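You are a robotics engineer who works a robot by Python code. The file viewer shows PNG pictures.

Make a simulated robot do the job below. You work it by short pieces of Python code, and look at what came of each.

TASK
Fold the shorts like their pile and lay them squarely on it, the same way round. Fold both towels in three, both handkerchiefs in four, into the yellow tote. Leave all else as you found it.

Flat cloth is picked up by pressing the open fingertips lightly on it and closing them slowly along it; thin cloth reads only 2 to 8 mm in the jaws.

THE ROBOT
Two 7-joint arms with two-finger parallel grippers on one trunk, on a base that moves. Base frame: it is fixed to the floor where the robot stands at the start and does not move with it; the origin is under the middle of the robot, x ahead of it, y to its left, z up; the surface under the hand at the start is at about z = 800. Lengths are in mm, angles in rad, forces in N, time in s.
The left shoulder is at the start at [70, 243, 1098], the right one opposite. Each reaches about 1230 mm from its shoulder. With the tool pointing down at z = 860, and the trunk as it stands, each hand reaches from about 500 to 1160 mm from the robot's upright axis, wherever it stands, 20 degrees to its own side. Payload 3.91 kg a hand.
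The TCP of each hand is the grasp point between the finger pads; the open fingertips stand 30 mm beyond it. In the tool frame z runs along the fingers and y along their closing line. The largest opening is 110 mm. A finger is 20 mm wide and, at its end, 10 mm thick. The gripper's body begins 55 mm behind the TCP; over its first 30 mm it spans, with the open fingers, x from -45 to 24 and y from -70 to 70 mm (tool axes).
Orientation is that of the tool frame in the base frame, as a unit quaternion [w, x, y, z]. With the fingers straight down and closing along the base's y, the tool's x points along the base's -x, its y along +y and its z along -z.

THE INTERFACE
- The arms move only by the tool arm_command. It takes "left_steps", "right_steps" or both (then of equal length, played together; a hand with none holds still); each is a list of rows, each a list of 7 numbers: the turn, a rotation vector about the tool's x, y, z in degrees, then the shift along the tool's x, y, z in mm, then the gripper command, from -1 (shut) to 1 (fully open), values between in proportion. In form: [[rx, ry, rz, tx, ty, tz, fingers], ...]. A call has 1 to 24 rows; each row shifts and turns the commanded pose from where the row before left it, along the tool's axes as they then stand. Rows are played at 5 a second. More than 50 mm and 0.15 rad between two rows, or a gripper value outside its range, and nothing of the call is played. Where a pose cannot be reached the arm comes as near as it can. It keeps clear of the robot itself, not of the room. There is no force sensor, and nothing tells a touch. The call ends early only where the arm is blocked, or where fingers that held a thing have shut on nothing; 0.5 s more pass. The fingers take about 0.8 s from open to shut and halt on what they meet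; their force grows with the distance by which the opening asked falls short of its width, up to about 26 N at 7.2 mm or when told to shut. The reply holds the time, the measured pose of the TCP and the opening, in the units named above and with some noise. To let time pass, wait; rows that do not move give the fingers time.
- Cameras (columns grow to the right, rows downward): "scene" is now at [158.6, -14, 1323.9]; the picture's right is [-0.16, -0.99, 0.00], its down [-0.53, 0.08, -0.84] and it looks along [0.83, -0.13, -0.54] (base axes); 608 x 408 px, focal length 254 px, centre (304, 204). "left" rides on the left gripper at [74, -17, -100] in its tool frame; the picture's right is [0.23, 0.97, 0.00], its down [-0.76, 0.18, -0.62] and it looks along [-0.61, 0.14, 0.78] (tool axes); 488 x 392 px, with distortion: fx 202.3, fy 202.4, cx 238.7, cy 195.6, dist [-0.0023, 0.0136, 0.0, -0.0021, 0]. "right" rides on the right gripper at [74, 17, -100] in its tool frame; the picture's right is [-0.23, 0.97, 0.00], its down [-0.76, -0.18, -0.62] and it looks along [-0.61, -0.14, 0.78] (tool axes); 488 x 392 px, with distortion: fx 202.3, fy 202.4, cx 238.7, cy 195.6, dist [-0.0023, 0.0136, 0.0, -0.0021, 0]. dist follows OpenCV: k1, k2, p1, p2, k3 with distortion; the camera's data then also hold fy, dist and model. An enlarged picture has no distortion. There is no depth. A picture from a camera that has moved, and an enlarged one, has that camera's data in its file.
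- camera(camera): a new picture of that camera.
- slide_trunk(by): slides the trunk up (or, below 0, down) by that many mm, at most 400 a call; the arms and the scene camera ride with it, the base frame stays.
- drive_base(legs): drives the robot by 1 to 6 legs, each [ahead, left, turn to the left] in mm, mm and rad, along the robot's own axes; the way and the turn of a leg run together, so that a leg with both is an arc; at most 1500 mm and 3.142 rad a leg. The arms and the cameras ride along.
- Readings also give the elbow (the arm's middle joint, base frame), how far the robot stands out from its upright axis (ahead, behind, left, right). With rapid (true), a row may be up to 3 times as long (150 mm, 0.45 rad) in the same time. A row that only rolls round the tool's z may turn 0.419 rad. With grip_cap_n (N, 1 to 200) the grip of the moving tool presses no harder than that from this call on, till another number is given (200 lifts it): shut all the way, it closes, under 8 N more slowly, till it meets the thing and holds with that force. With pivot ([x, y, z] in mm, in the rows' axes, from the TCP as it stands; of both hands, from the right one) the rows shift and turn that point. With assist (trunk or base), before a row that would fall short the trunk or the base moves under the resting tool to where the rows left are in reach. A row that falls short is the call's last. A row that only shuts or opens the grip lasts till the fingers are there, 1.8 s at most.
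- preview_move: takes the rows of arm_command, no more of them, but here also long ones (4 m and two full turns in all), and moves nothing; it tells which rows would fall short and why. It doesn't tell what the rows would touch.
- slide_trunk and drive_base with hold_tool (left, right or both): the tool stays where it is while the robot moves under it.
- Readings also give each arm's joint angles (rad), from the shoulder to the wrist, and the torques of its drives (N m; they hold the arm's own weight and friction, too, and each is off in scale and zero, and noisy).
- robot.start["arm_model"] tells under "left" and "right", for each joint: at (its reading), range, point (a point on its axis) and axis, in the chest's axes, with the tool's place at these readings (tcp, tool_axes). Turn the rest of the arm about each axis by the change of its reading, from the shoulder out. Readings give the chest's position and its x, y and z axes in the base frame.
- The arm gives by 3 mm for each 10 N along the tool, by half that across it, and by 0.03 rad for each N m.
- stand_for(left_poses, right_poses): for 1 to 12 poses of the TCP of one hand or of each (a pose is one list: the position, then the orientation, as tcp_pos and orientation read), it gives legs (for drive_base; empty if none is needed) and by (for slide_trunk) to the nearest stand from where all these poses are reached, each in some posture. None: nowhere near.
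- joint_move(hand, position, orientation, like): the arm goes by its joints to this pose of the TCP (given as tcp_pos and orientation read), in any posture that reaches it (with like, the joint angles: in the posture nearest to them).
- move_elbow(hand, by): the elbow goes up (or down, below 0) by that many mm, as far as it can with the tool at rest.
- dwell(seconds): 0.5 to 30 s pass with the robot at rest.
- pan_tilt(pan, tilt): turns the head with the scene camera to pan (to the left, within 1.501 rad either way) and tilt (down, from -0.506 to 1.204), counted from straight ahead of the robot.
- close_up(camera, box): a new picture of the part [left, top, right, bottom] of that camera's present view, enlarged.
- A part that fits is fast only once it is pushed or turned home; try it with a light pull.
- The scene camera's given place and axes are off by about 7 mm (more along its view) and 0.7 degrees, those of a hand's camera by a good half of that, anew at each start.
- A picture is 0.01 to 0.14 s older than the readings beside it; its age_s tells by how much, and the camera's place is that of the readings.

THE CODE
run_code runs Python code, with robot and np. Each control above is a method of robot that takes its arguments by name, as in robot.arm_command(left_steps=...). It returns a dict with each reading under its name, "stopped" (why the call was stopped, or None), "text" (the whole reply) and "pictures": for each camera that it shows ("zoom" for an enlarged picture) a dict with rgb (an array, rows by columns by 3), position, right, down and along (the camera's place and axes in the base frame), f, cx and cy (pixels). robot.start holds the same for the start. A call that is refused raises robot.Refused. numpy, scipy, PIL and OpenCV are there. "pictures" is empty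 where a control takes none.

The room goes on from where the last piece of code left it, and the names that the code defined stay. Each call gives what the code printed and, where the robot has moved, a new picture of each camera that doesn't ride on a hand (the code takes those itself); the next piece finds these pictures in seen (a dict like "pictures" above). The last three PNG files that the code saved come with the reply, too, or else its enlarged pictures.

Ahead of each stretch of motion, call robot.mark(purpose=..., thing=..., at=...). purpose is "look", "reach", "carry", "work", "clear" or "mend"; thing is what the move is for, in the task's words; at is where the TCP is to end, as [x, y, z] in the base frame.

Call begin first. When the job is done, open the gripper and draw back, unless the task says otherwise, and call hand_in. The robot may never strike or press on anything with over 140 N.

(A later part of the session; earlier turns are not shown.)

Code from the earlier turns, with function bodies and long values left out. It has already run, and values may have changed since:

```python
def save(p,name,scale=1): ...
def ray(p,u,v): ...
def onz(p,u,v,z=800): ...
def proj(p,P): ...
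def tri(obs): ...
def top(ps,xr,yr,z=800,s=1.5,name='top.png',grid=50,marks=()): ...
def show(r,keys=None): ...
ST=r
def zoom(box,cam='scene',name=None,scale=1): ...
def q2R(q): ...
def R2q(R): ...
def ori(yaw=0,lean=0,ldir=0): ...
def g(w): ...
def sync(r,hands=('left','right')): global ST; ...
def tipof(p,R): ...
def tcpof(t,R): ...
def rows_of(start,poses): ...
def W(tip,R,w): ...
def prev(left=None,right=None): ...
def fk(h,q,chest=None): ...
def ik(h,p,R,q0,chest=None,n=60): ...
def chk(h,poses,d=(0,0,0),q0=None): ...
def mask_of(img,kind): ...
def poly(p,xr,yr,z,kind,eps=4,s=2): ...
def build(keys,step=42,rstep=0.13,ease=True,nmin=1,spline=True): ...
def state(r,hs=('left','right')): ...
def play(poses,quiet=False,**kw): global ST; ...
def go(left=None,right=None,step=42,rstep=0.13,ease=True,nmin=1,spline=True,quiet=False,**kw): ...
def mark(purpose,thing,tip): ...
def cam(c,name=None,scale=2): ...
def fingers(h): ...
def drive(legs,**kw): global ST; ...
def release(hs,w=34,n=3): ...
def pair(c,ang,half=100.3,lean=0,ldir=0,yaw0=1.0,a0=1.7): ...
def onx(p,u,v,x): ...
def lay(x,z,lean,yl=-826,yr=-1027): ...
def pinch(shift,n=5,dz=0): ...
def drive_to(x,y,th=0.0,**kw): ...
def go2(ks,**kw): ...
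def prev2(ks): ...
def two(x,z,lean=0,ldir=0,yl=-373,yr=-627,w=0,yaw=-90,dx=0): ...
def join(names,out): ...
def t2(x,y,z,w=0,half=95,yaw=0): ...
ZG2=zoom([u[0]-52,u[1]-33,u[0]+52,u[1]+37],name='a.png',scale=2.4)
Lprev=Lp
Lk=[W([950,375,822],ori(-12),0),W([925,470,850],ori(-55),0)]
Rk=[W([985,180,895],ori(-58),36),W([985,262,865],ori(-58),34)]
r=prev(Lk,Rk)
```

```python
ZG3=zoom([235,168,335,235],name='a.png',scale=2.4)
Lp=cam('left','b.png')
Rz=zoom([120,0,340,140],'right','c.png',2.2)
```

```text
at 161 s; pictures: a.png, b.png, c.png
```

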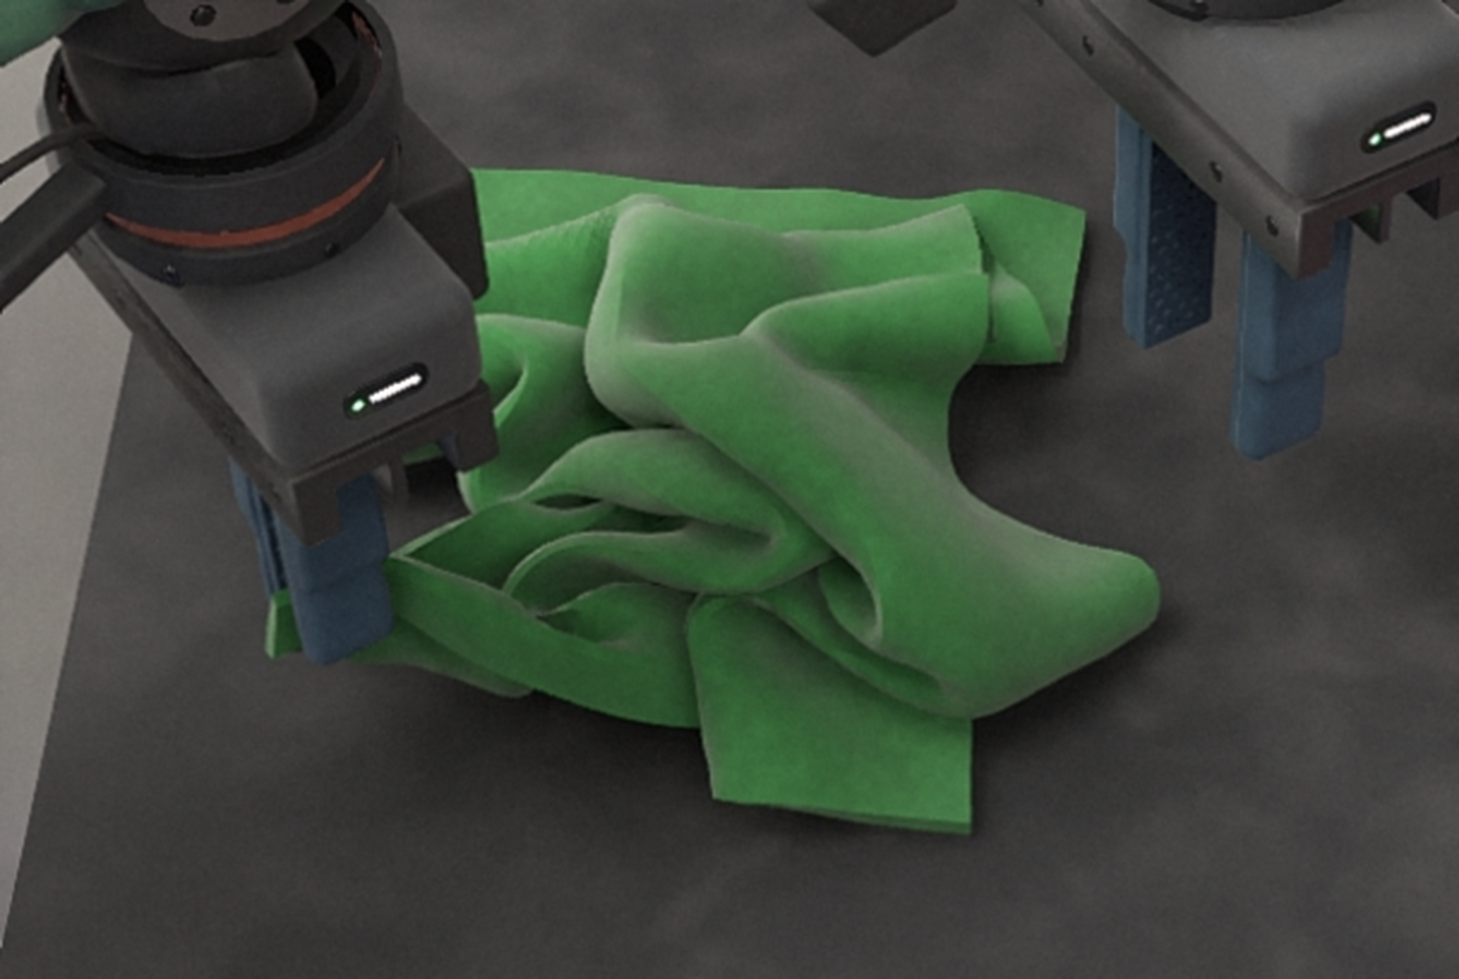

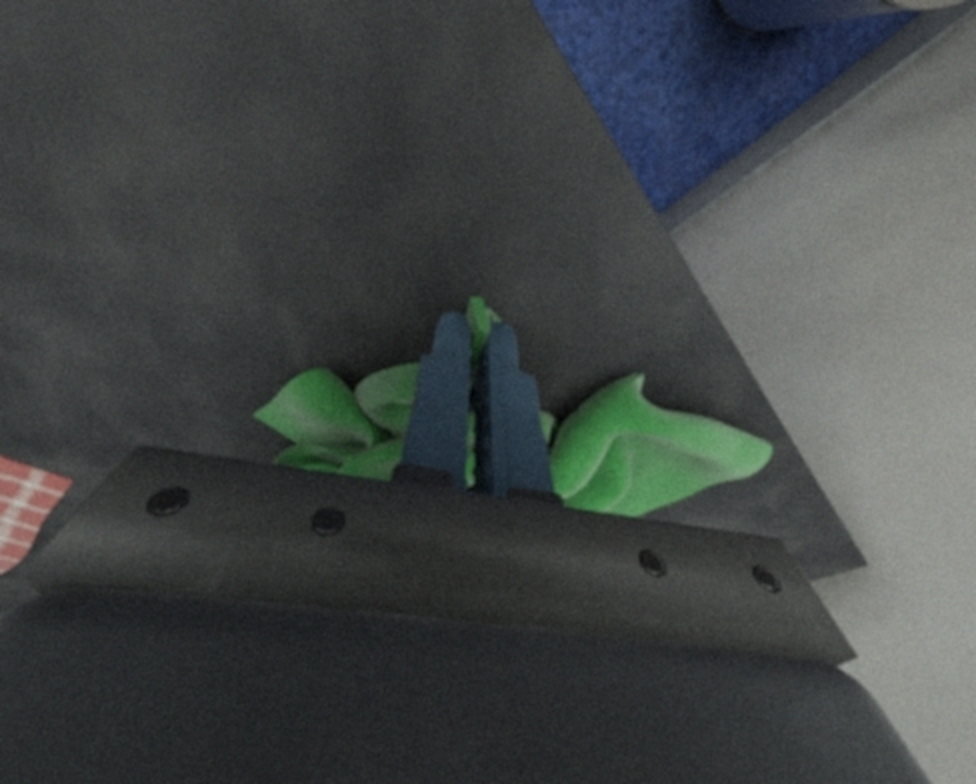

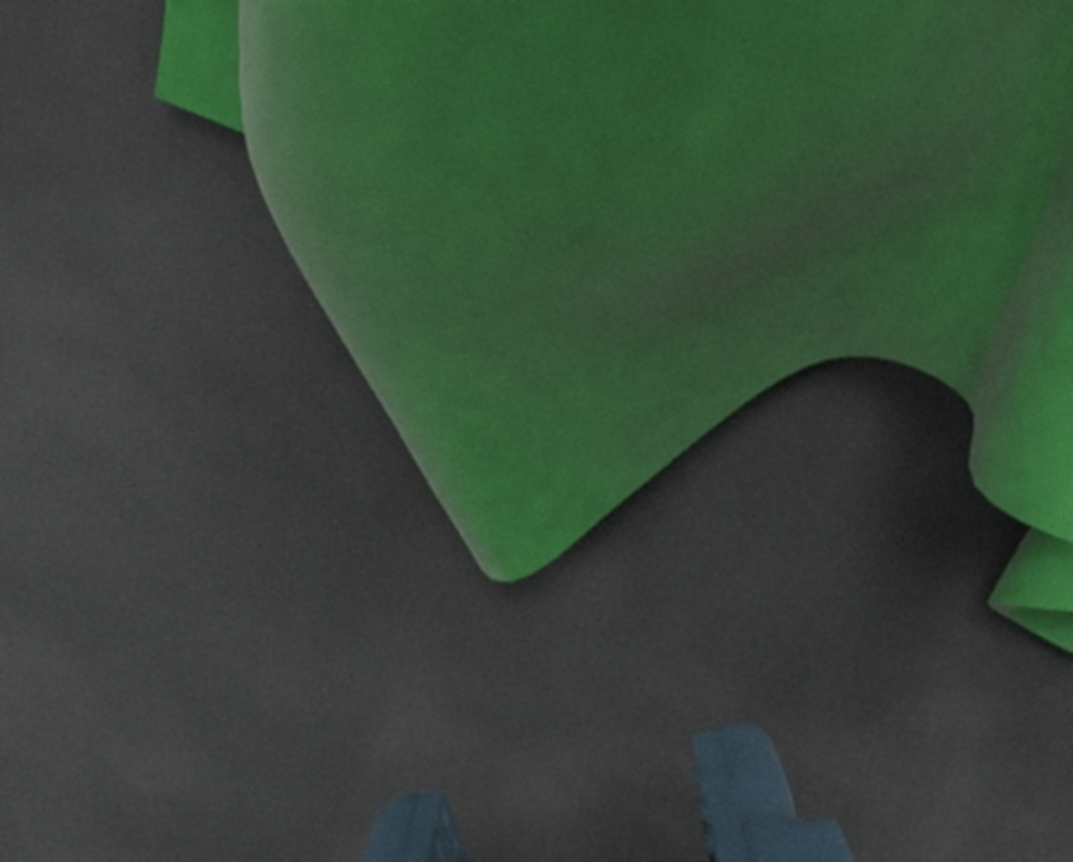

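```python
G2=onz(ZG3,971/2.4,824/2.4,805);E=onz(ZG3,790/2.4,808/2.4,805);print(G2,E,tri([(ZG3,971/2.4,826/2.4),(Rz,156/2.2,97/2.2)]))
d=(E-G2)/np.linalg.norm(E-G2);n=np.array([d[1],-d[0],0]);yaw=np.degrees(np.arctan2(d[1],d[0]))-180;print(d,n,yaw)
c=G2+17*d+15*n;print(c)
Lk=[W([925,472,858],ori(-88,30,90),0),W([925,472,860],ori(-88,30,90),0)]
Rk=[W([930,300,875],ori(yaw+8),32),W([c[0]-4,c[1],845],ori(yaw),30)]
r=prev(Lk,Rk)
if 'every row' in r['text']:
    go(left=Lk,right=Rk,step=26,rstep=0.13)
    Rp=cam('right','c.png')
    top(Rp,(840,980),(280,420),805,5,'a.png',20,fingers('right'))
```

```text
[899.27328371 319.88202026 805.        ] [904.21399275 362.37416705 805.        ] (array([899.02718617, 321.93049327, 804.35976437]), [2.0, 2.0])
[0.11549536 0.99330802 0.        ] [ 0.99330802 -0.11549536  0.        ] -96.63219764080918
[916.13632516 335.03582615 805.        ]
every row is in reach
t 163.3 rows 9
left tip [925.4 470.8 858.9] off cmd [ 0.3 -1.2 -1.1] ang 0.005 w 4.5 q [ 1.16  0.92 -1.46  1.87  1.6  -1.01 -0.69]
right tip [911.2 335.1 846.3] off cmd [-0.7  0.2  1.3] ang 0.009 w 31.9 q [ 1.61  0.39 -2.01  1.78 -1.63  1.15 -0.06]
at 163 s; pictures: scene, c.png, a.png
```

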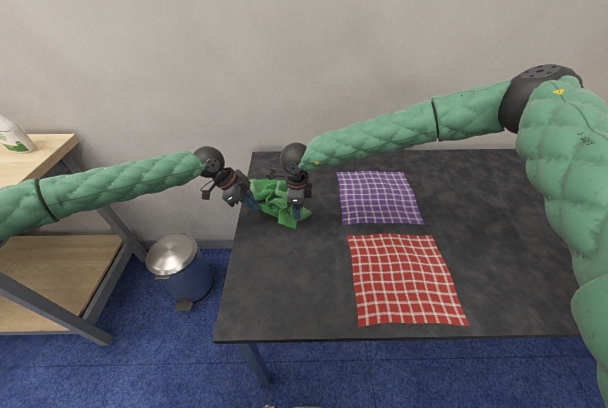

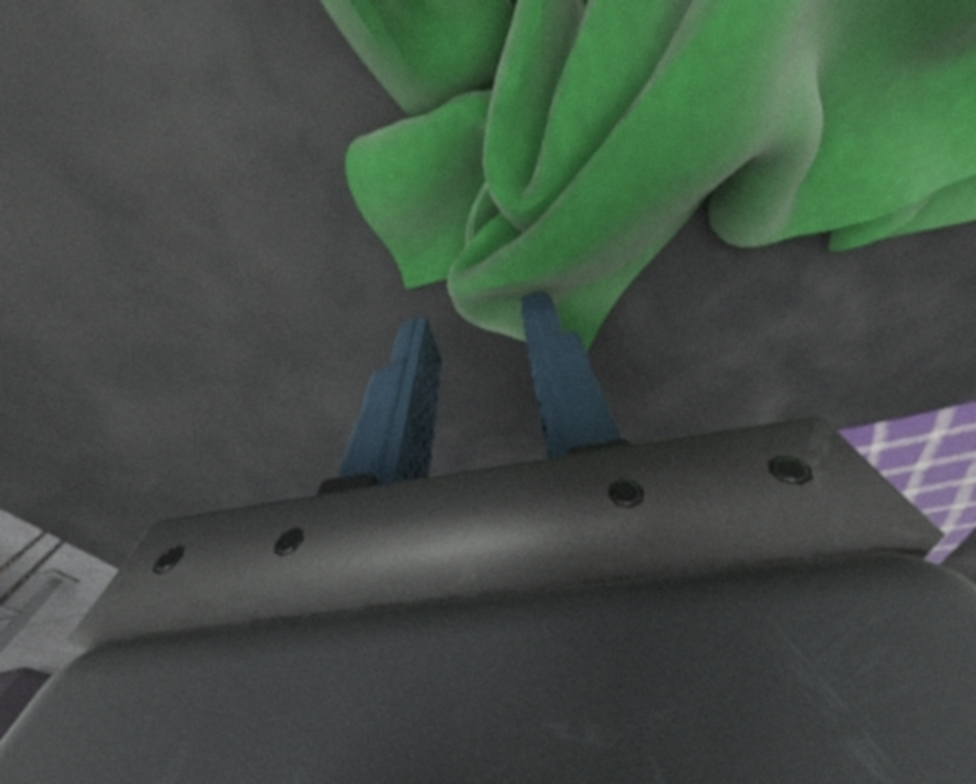

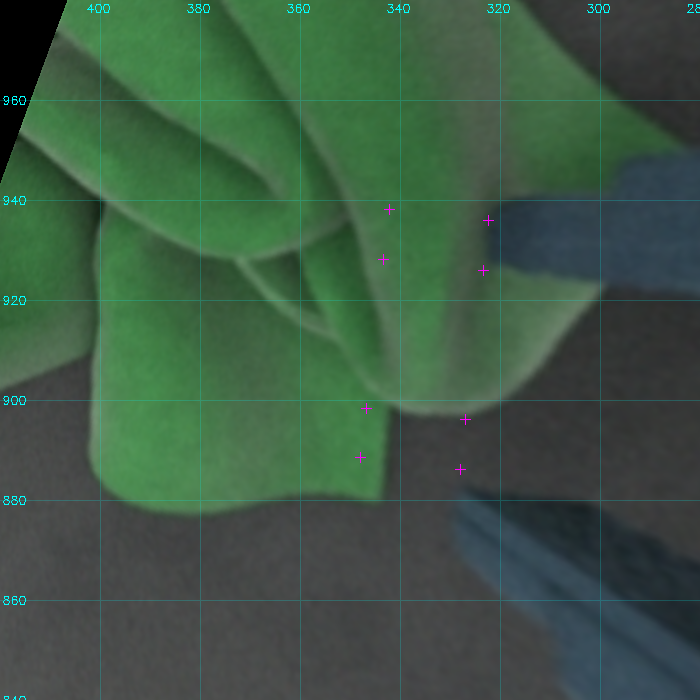

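```python
Rk=[W([892,352,832],ori(-91),26),W([889,362,815],ori(-90),24),W([895,362,809],ori(-90),37),W([895,362,799.5],ori(-90),37)]
r=prev(None,Rk)
if 'every row' in r['text']:
    go(right=Rk,step=12)
    Rp=cam('right','c.png')
    zoom([250,180,330,240],name='a.png',scale=2)
```

```text
every row is in reach
t 165.1 rows 7
right tip [893.6 362.9 808. ] off cmd [-1.6  0.9  8.5] ang 0.009 w 36.5 q [ 1.56  0.34 -2.04  1.76 -1.69  1.11 -0.11]
at 165 s; pictures: scene, c.png, a.png
```

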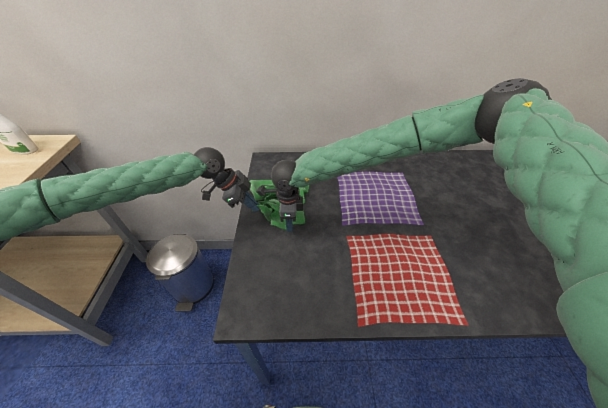

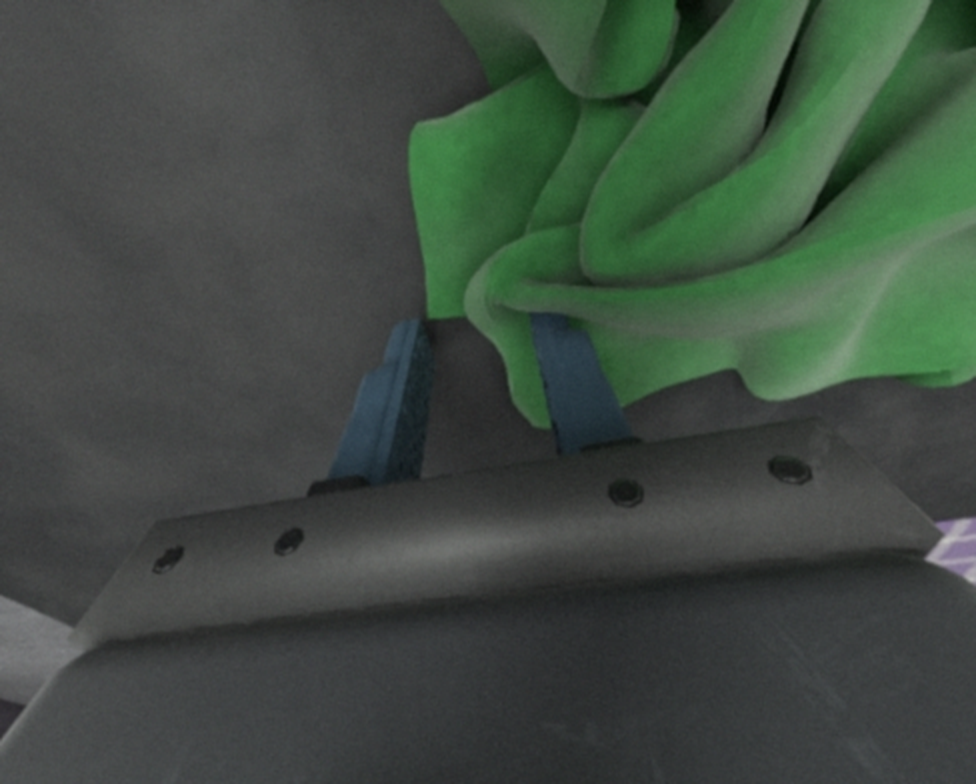

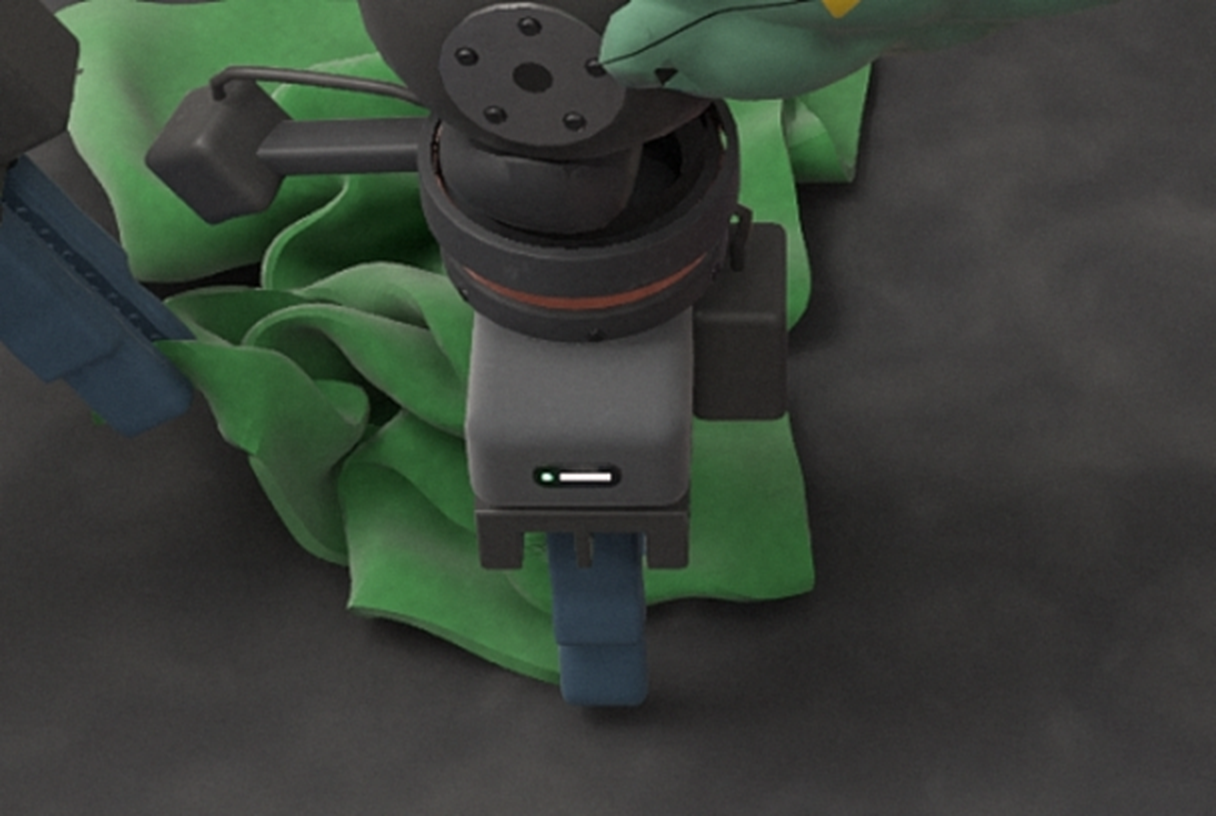

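```python
mark('mend','green towel',[880,380,850])
go(right=[W([893,360,840],ori(-90),37),W([880,352,858],ori(-90),30)],step=20)
Rp=cam('right','c.png')
top(Rp,(830,970),(300,460),805,5,'b.png',20,fingers('right'))
Zb=zoom([250,180,330,240],name='a.png',scale=2)
```

```text
t 166.4 rows 4
right tip [879.2 352.4 859.6] off cmd [-0.7  0.4  1.6] ang 0.003 w 30.2 q [ 1.63  0.38 -2.01  1.85 -1.64  1.15 -0.1 ]
at 166 s; pictures: scene, c.png, b.png, a.png
```

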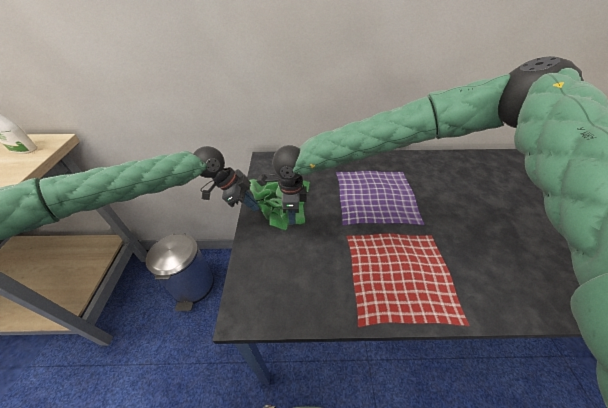

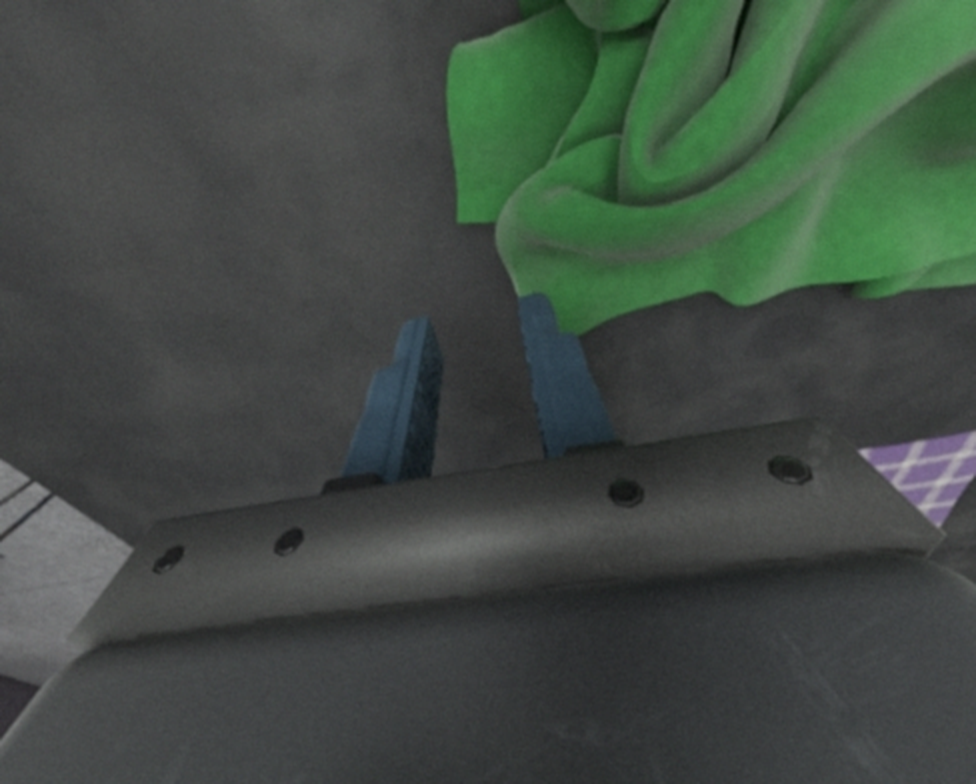

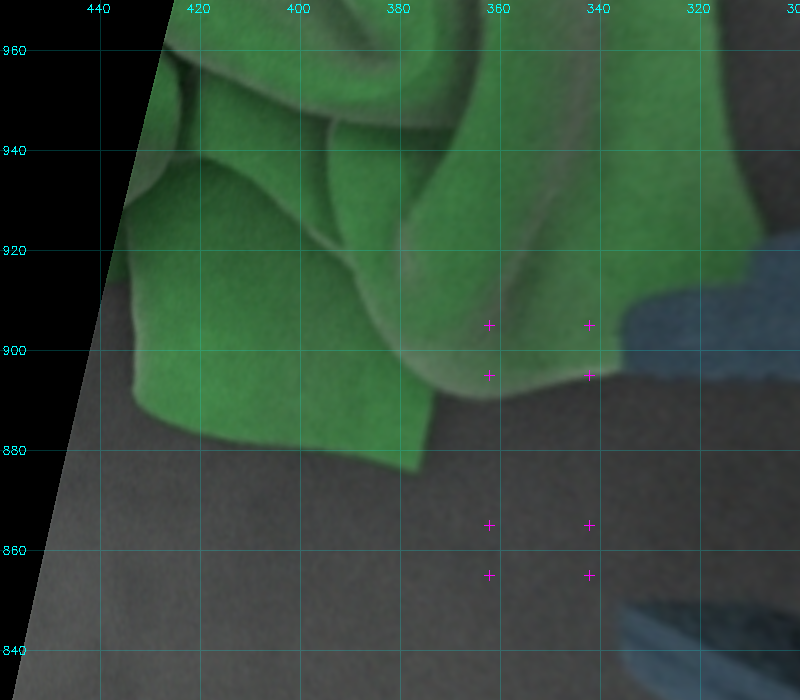

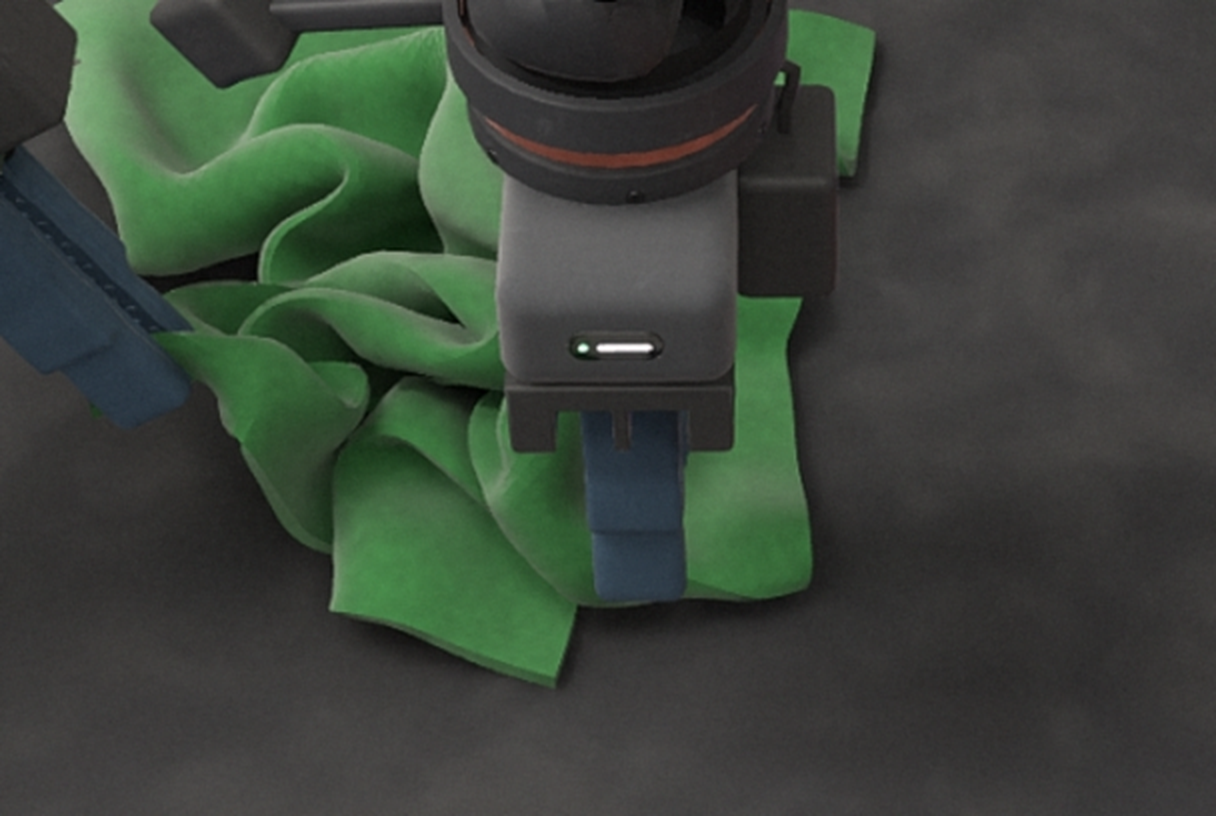

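```python
Lk=[W([925,469,860],ori(-88,45,90),0)]
Rk=[W([888,404,852],ori(-92,10,-90),28)]
r=prev(Lk,Rk)
if 'every row' in r['text']:
    go(left=Lk,right=Rk,step=20,rstep=0.1)
    Rp=cam('right','c.png')
    top(Rp,(830,970),(320,480),805,5,'b.png',20,fingers('right'))
    Zb=zoom([245,185,325,245],name='a.png',scale=2)
```

```text
every row is in reach
t 167.5 rows 3
left tip [926.  467.6 858.9] off cmd [ 0.8 -1.3 -1.2] ang 0.007 w 4.5 q [ 1.03  0.96 -1.36  1.83  1.84 -0.87 -0.94]
right tip [887.2 404.3 852.9] off cmd [-0.6  0.3  1. ] ang 0.008 w 27.2 q [ 1.57  0.37 -1.95  1.81 -1.65  1.03 -0.1 ]
at 168 s; pictures: scene, c.png, b.png, a.png
```

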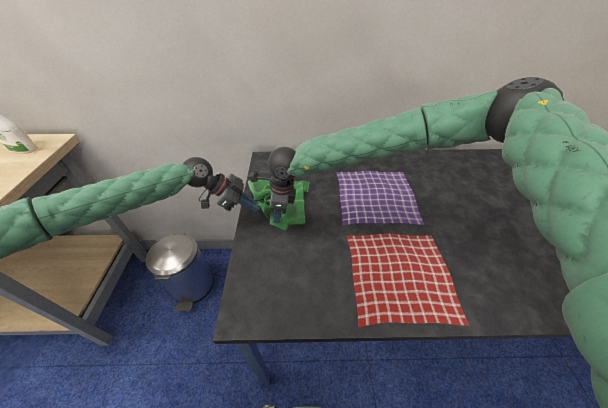

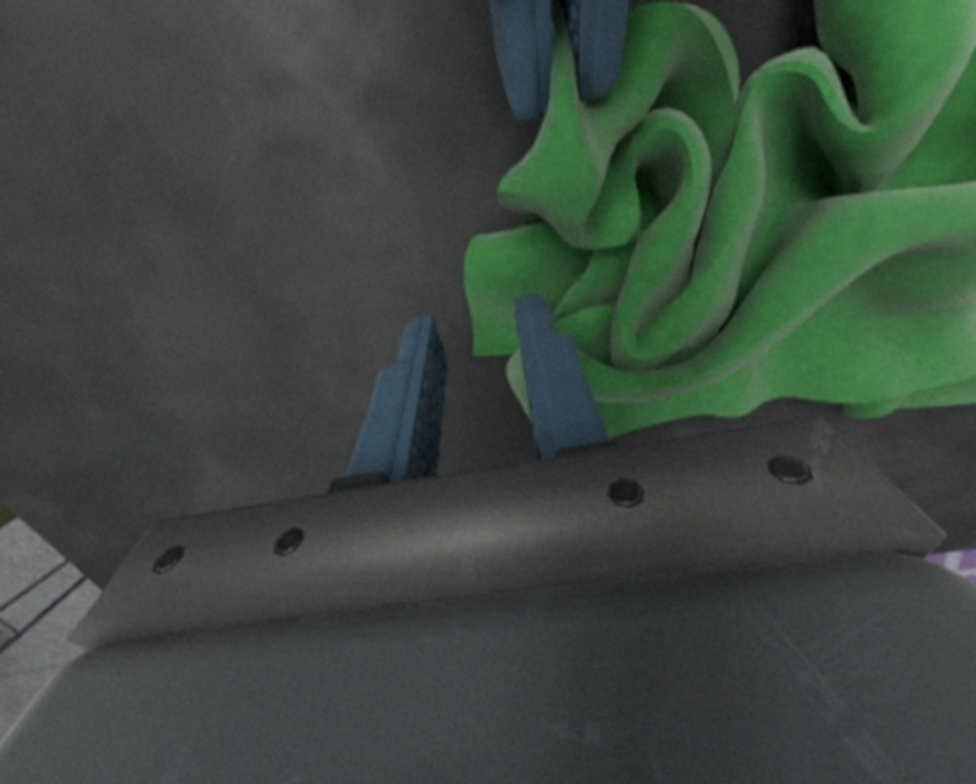

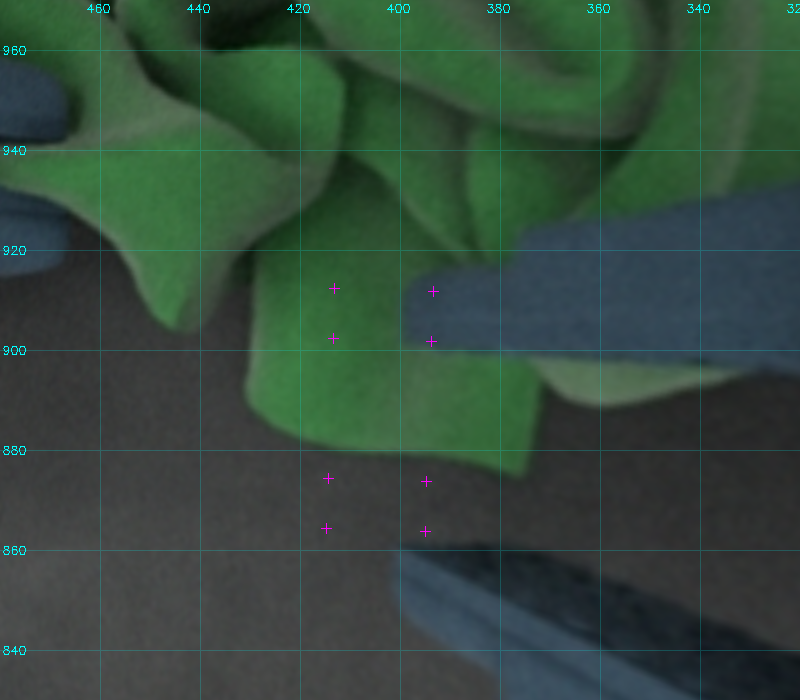

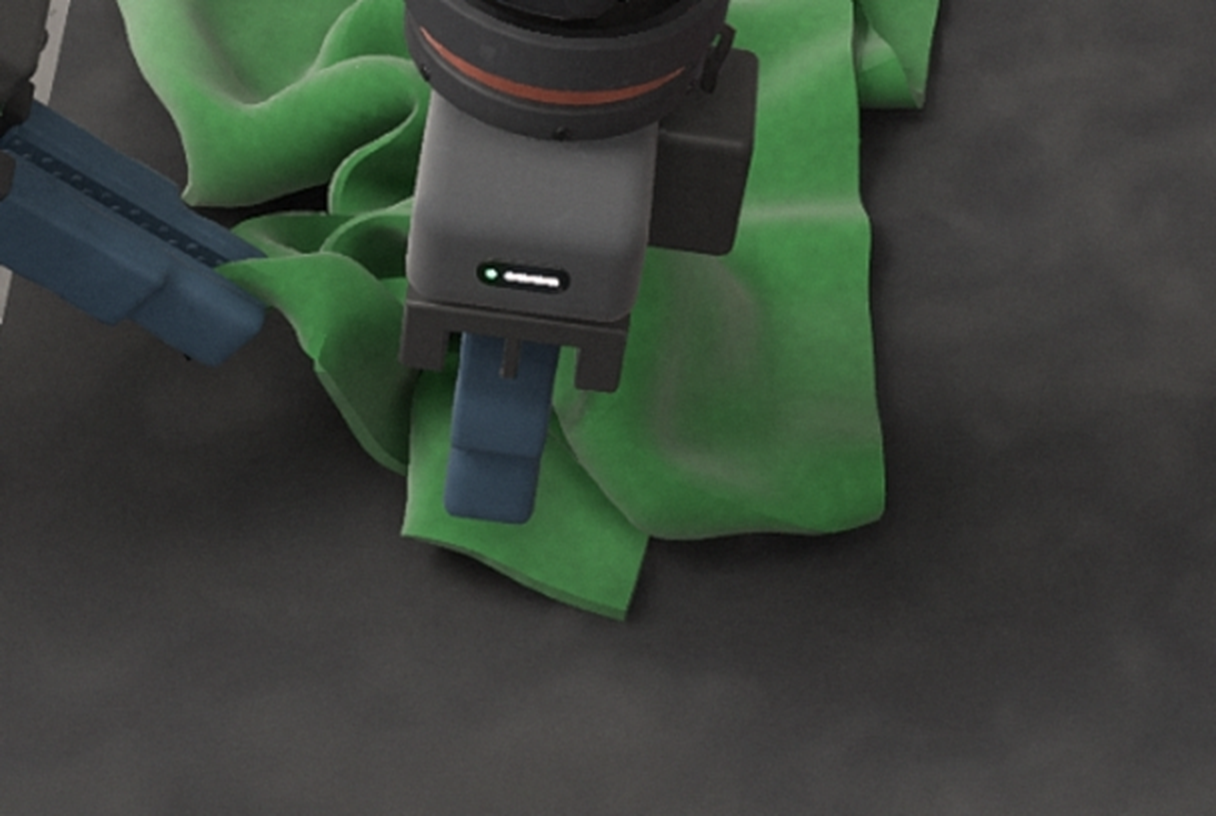

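```python
Rk=[W([889,402,818],ori(-92,10,-90),26),W([892,401,808],ori(-92,10,-90),32),W([892,401,801],ori(-92,10,-90),32)]
r=prev(None,Rk)
if 'every row' in r['text']:
    go(right=Rk,step=13)
    Rp=cam('right','c.png')
```

```text
every row is in reach
t 168.9 rows 4
right tip [891.2 402.  806.6] off cmd [-1.1  0.8  5.6] ang 0.011 w 32.2 q [ 1.52  0.35 -1.99  1.77 -1.7   0.98 -0.09]
at 169 s; pictures: scene, c.png
```

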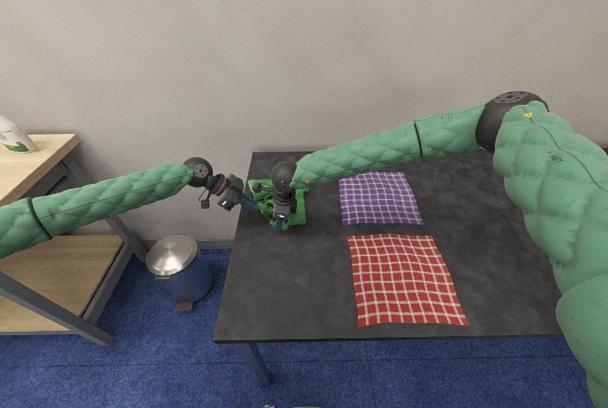

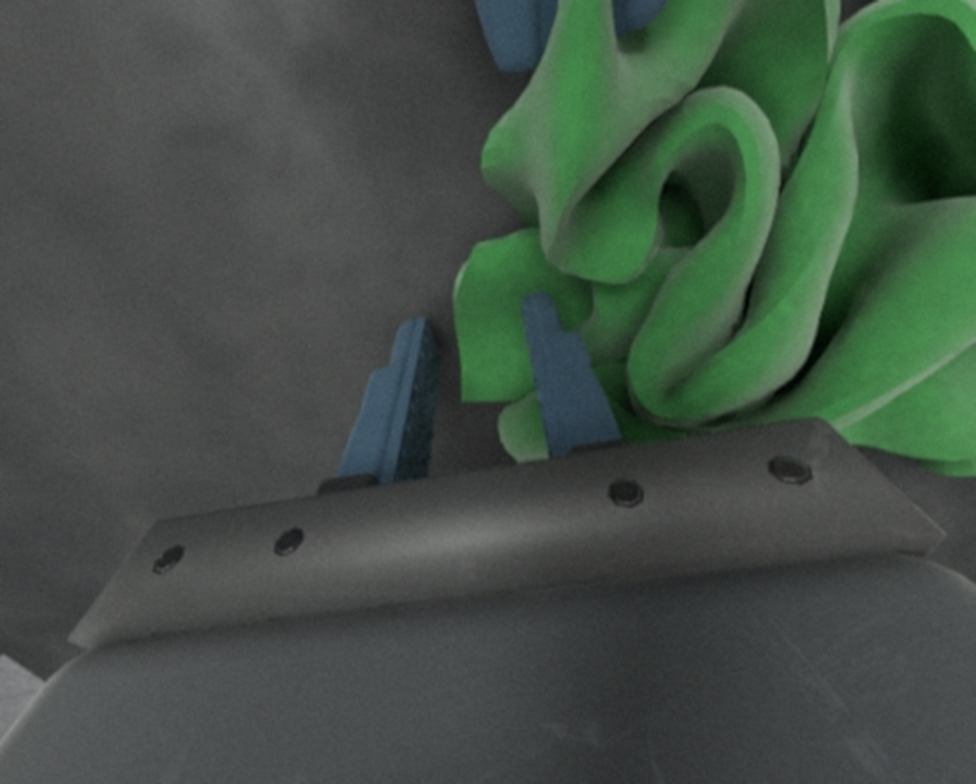

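```python
pinch({'right':(4,0)},n=4)
Rp=cam('right','c.png')
Zb=zoom([245,185,325,245],name='a.png',scale=2)
```

```text
t 175.4 rows 6
right tip [895.4 401.6 806.6] off cmd [-0.7  0.6  5.6] ang 0.005 w 5.6 q [ 1.52  0.35 -1.98  1.75 -1.69  0.98 -0.11]
at 175 s; pictures: scene, c.png, a.png
```

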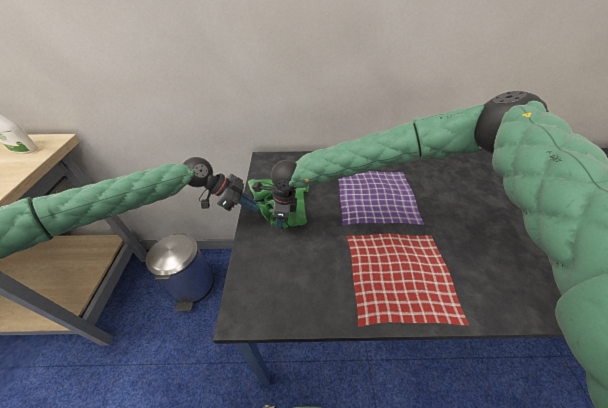

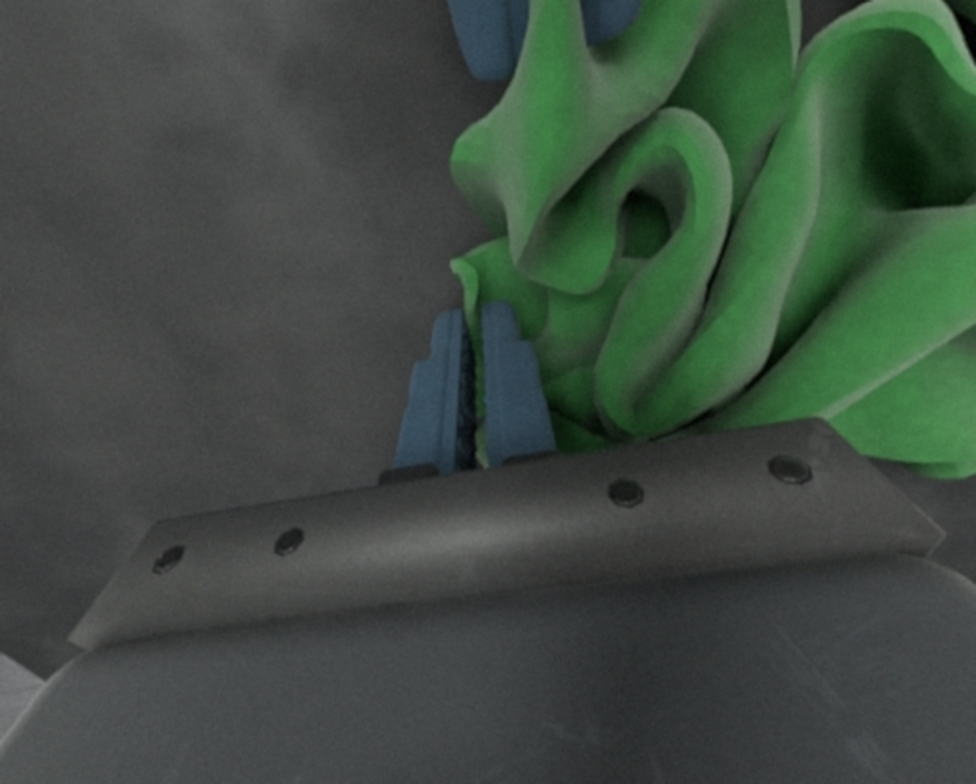

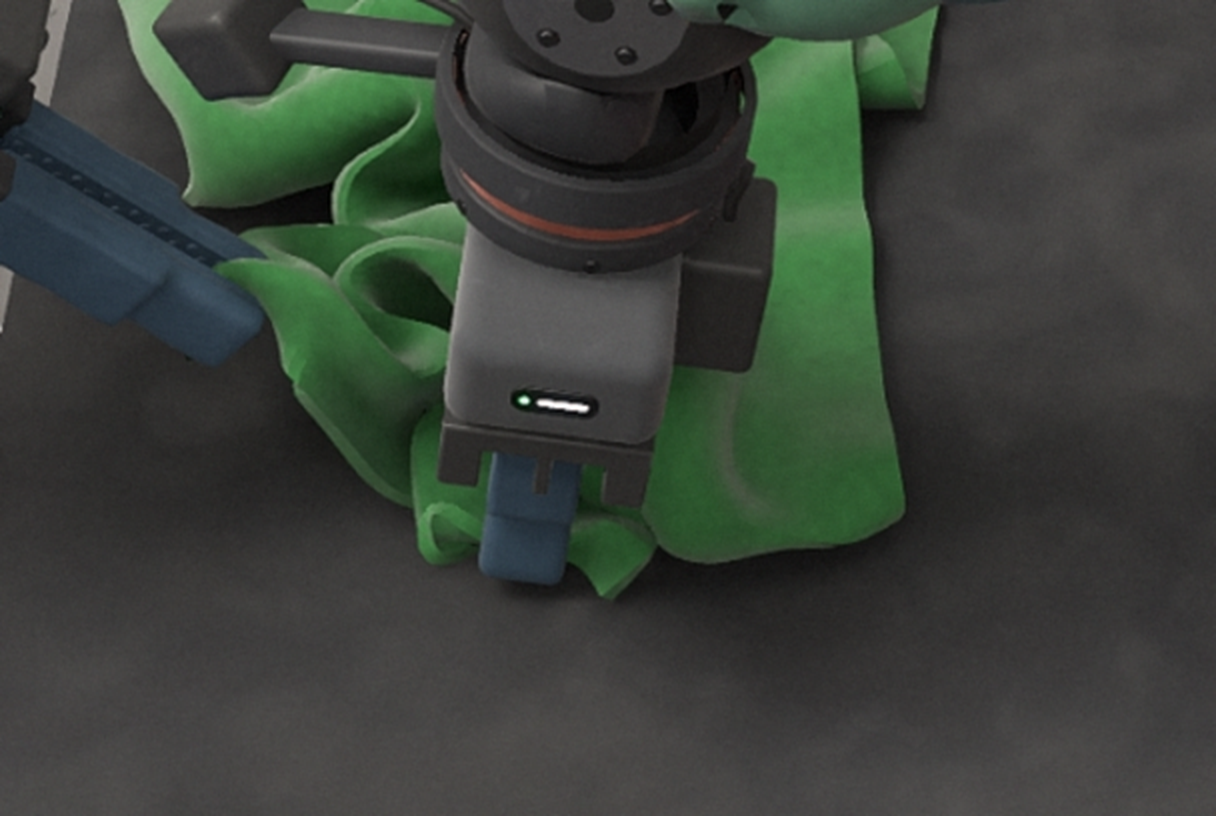

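```python
mark('carry','green towel',[950,280,1250])
Lk=[W([927,476,885],ori(-88,40,90),0),W([940,492,1000],ori(-90,12,90),0)]
Rk=[W([897,378,850],ori(-92,10,-90),0),W([935,300,1000],ori(-90,0,-90),0)]
r=prev(Lk,Rk)
if 'every row' in r['text']:
    go(left=Lk,right=Rk,step=24,rstep=0.1)
    Rp=cam('right','c.png')
    Zb=zoom([210,110,360,240],name='a.png',scale=2)
```

```text
every row is in reach
t 178.0 rows 10
left tip [940.1 492.4 999.1] off cmd [ 0.1  0.5 -0.9] ang 0.004 w 4.5 q [ 1.41  0.88 -1.47  1.92  1.57 -1.4  -0.55]
right tip [ 934.1  300.1 1000.5] off cmd [-0.8 -0.1  0.5] ang 0.007 w 5.2 q [ 1.78  0.49 -1.92  1.84 -1.46  1.28 -0.27]
at 179 s; pictures: scene, c.png, a.png
```

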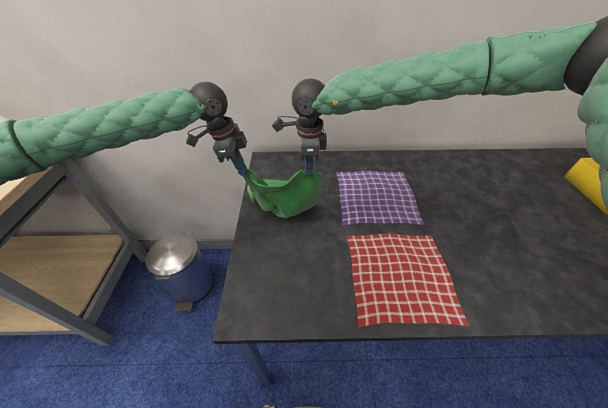

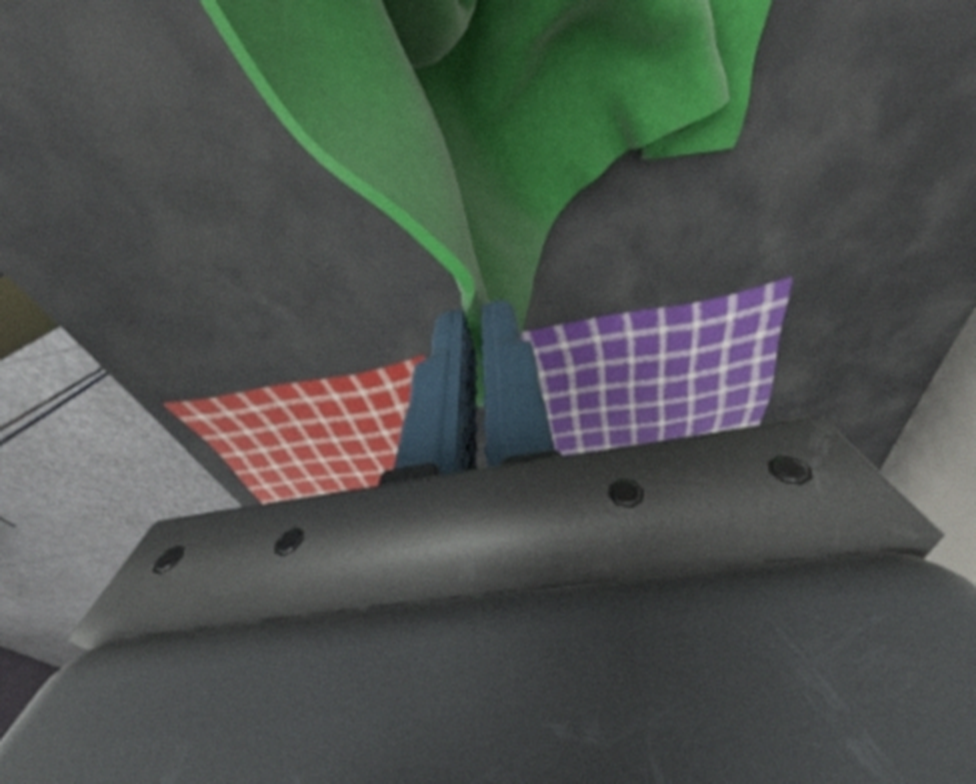

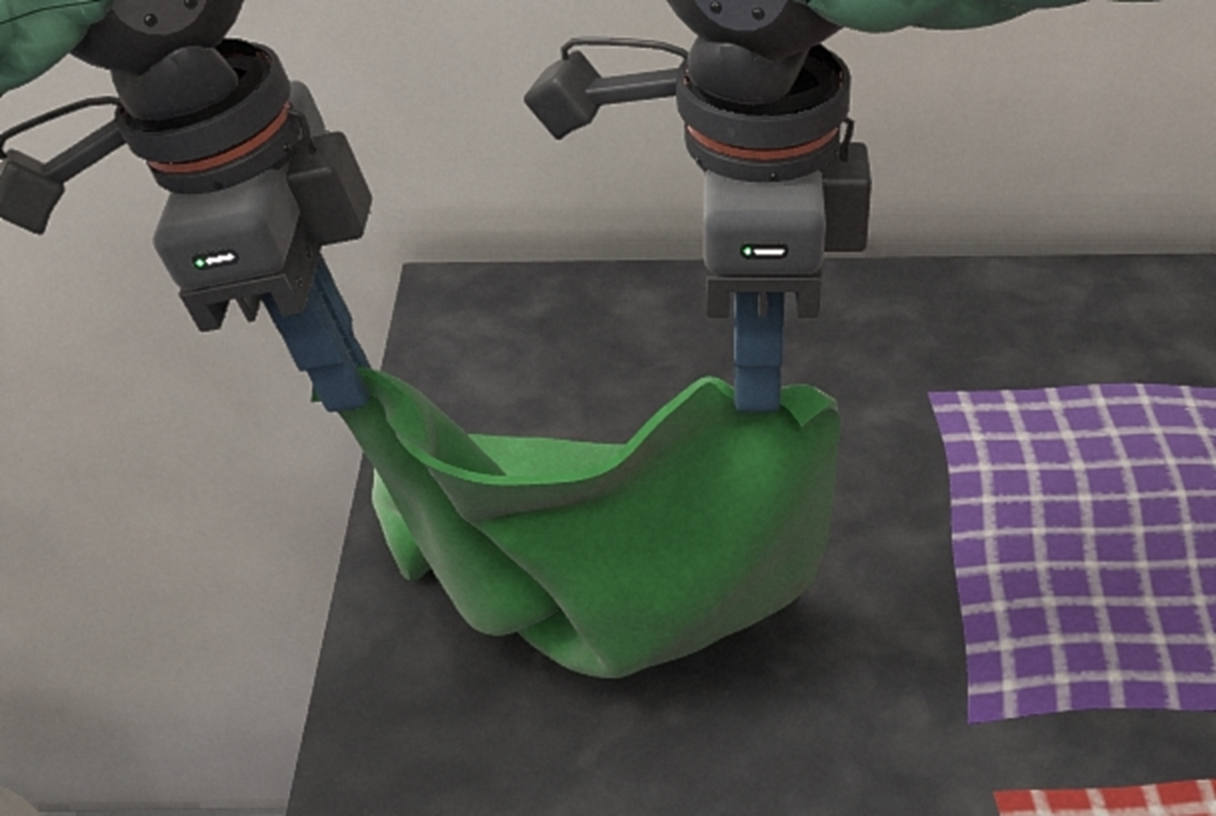

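```python
Lk=[W([935,505,1150],ori(-90,3,90),0),W([910,510,1330],ori(-90),0)]
Rk=[W([935,280,1150],ori(-90),0),W([910,272,1330],ori(-90),0)]
r=prev(Lk,Rk)
if 'every row' in r['text']:
    go(left=Lk,right=Rk,step=32,rstep=0.1)
    Zb=zoom([160,10,400,270],name='c.png',scale=1.8)
    Lp=cam('left','b.png');Rp=cam('right','a.png')
```

```text
every row is in reach
t 182.0 rows 11
left tip [ 906.8  510.6 1329.9] off cmd [-3.3  0.7 -0.1] ang 0.005 w 4.5 q [ 1.91  0.82 -1.46  1.86  1.9  -1.83 -0.47]
right tip [ 908.5  270.1 1331. ] off cmd [-1.5 -2.   1. ] ang 0.005 w 4.9 q [ 2.11  0.56 -1.71  1.78 -1.1   1.61 -0.36]
at 185 s; pictures: scene, c.png, b.png, a.png
```

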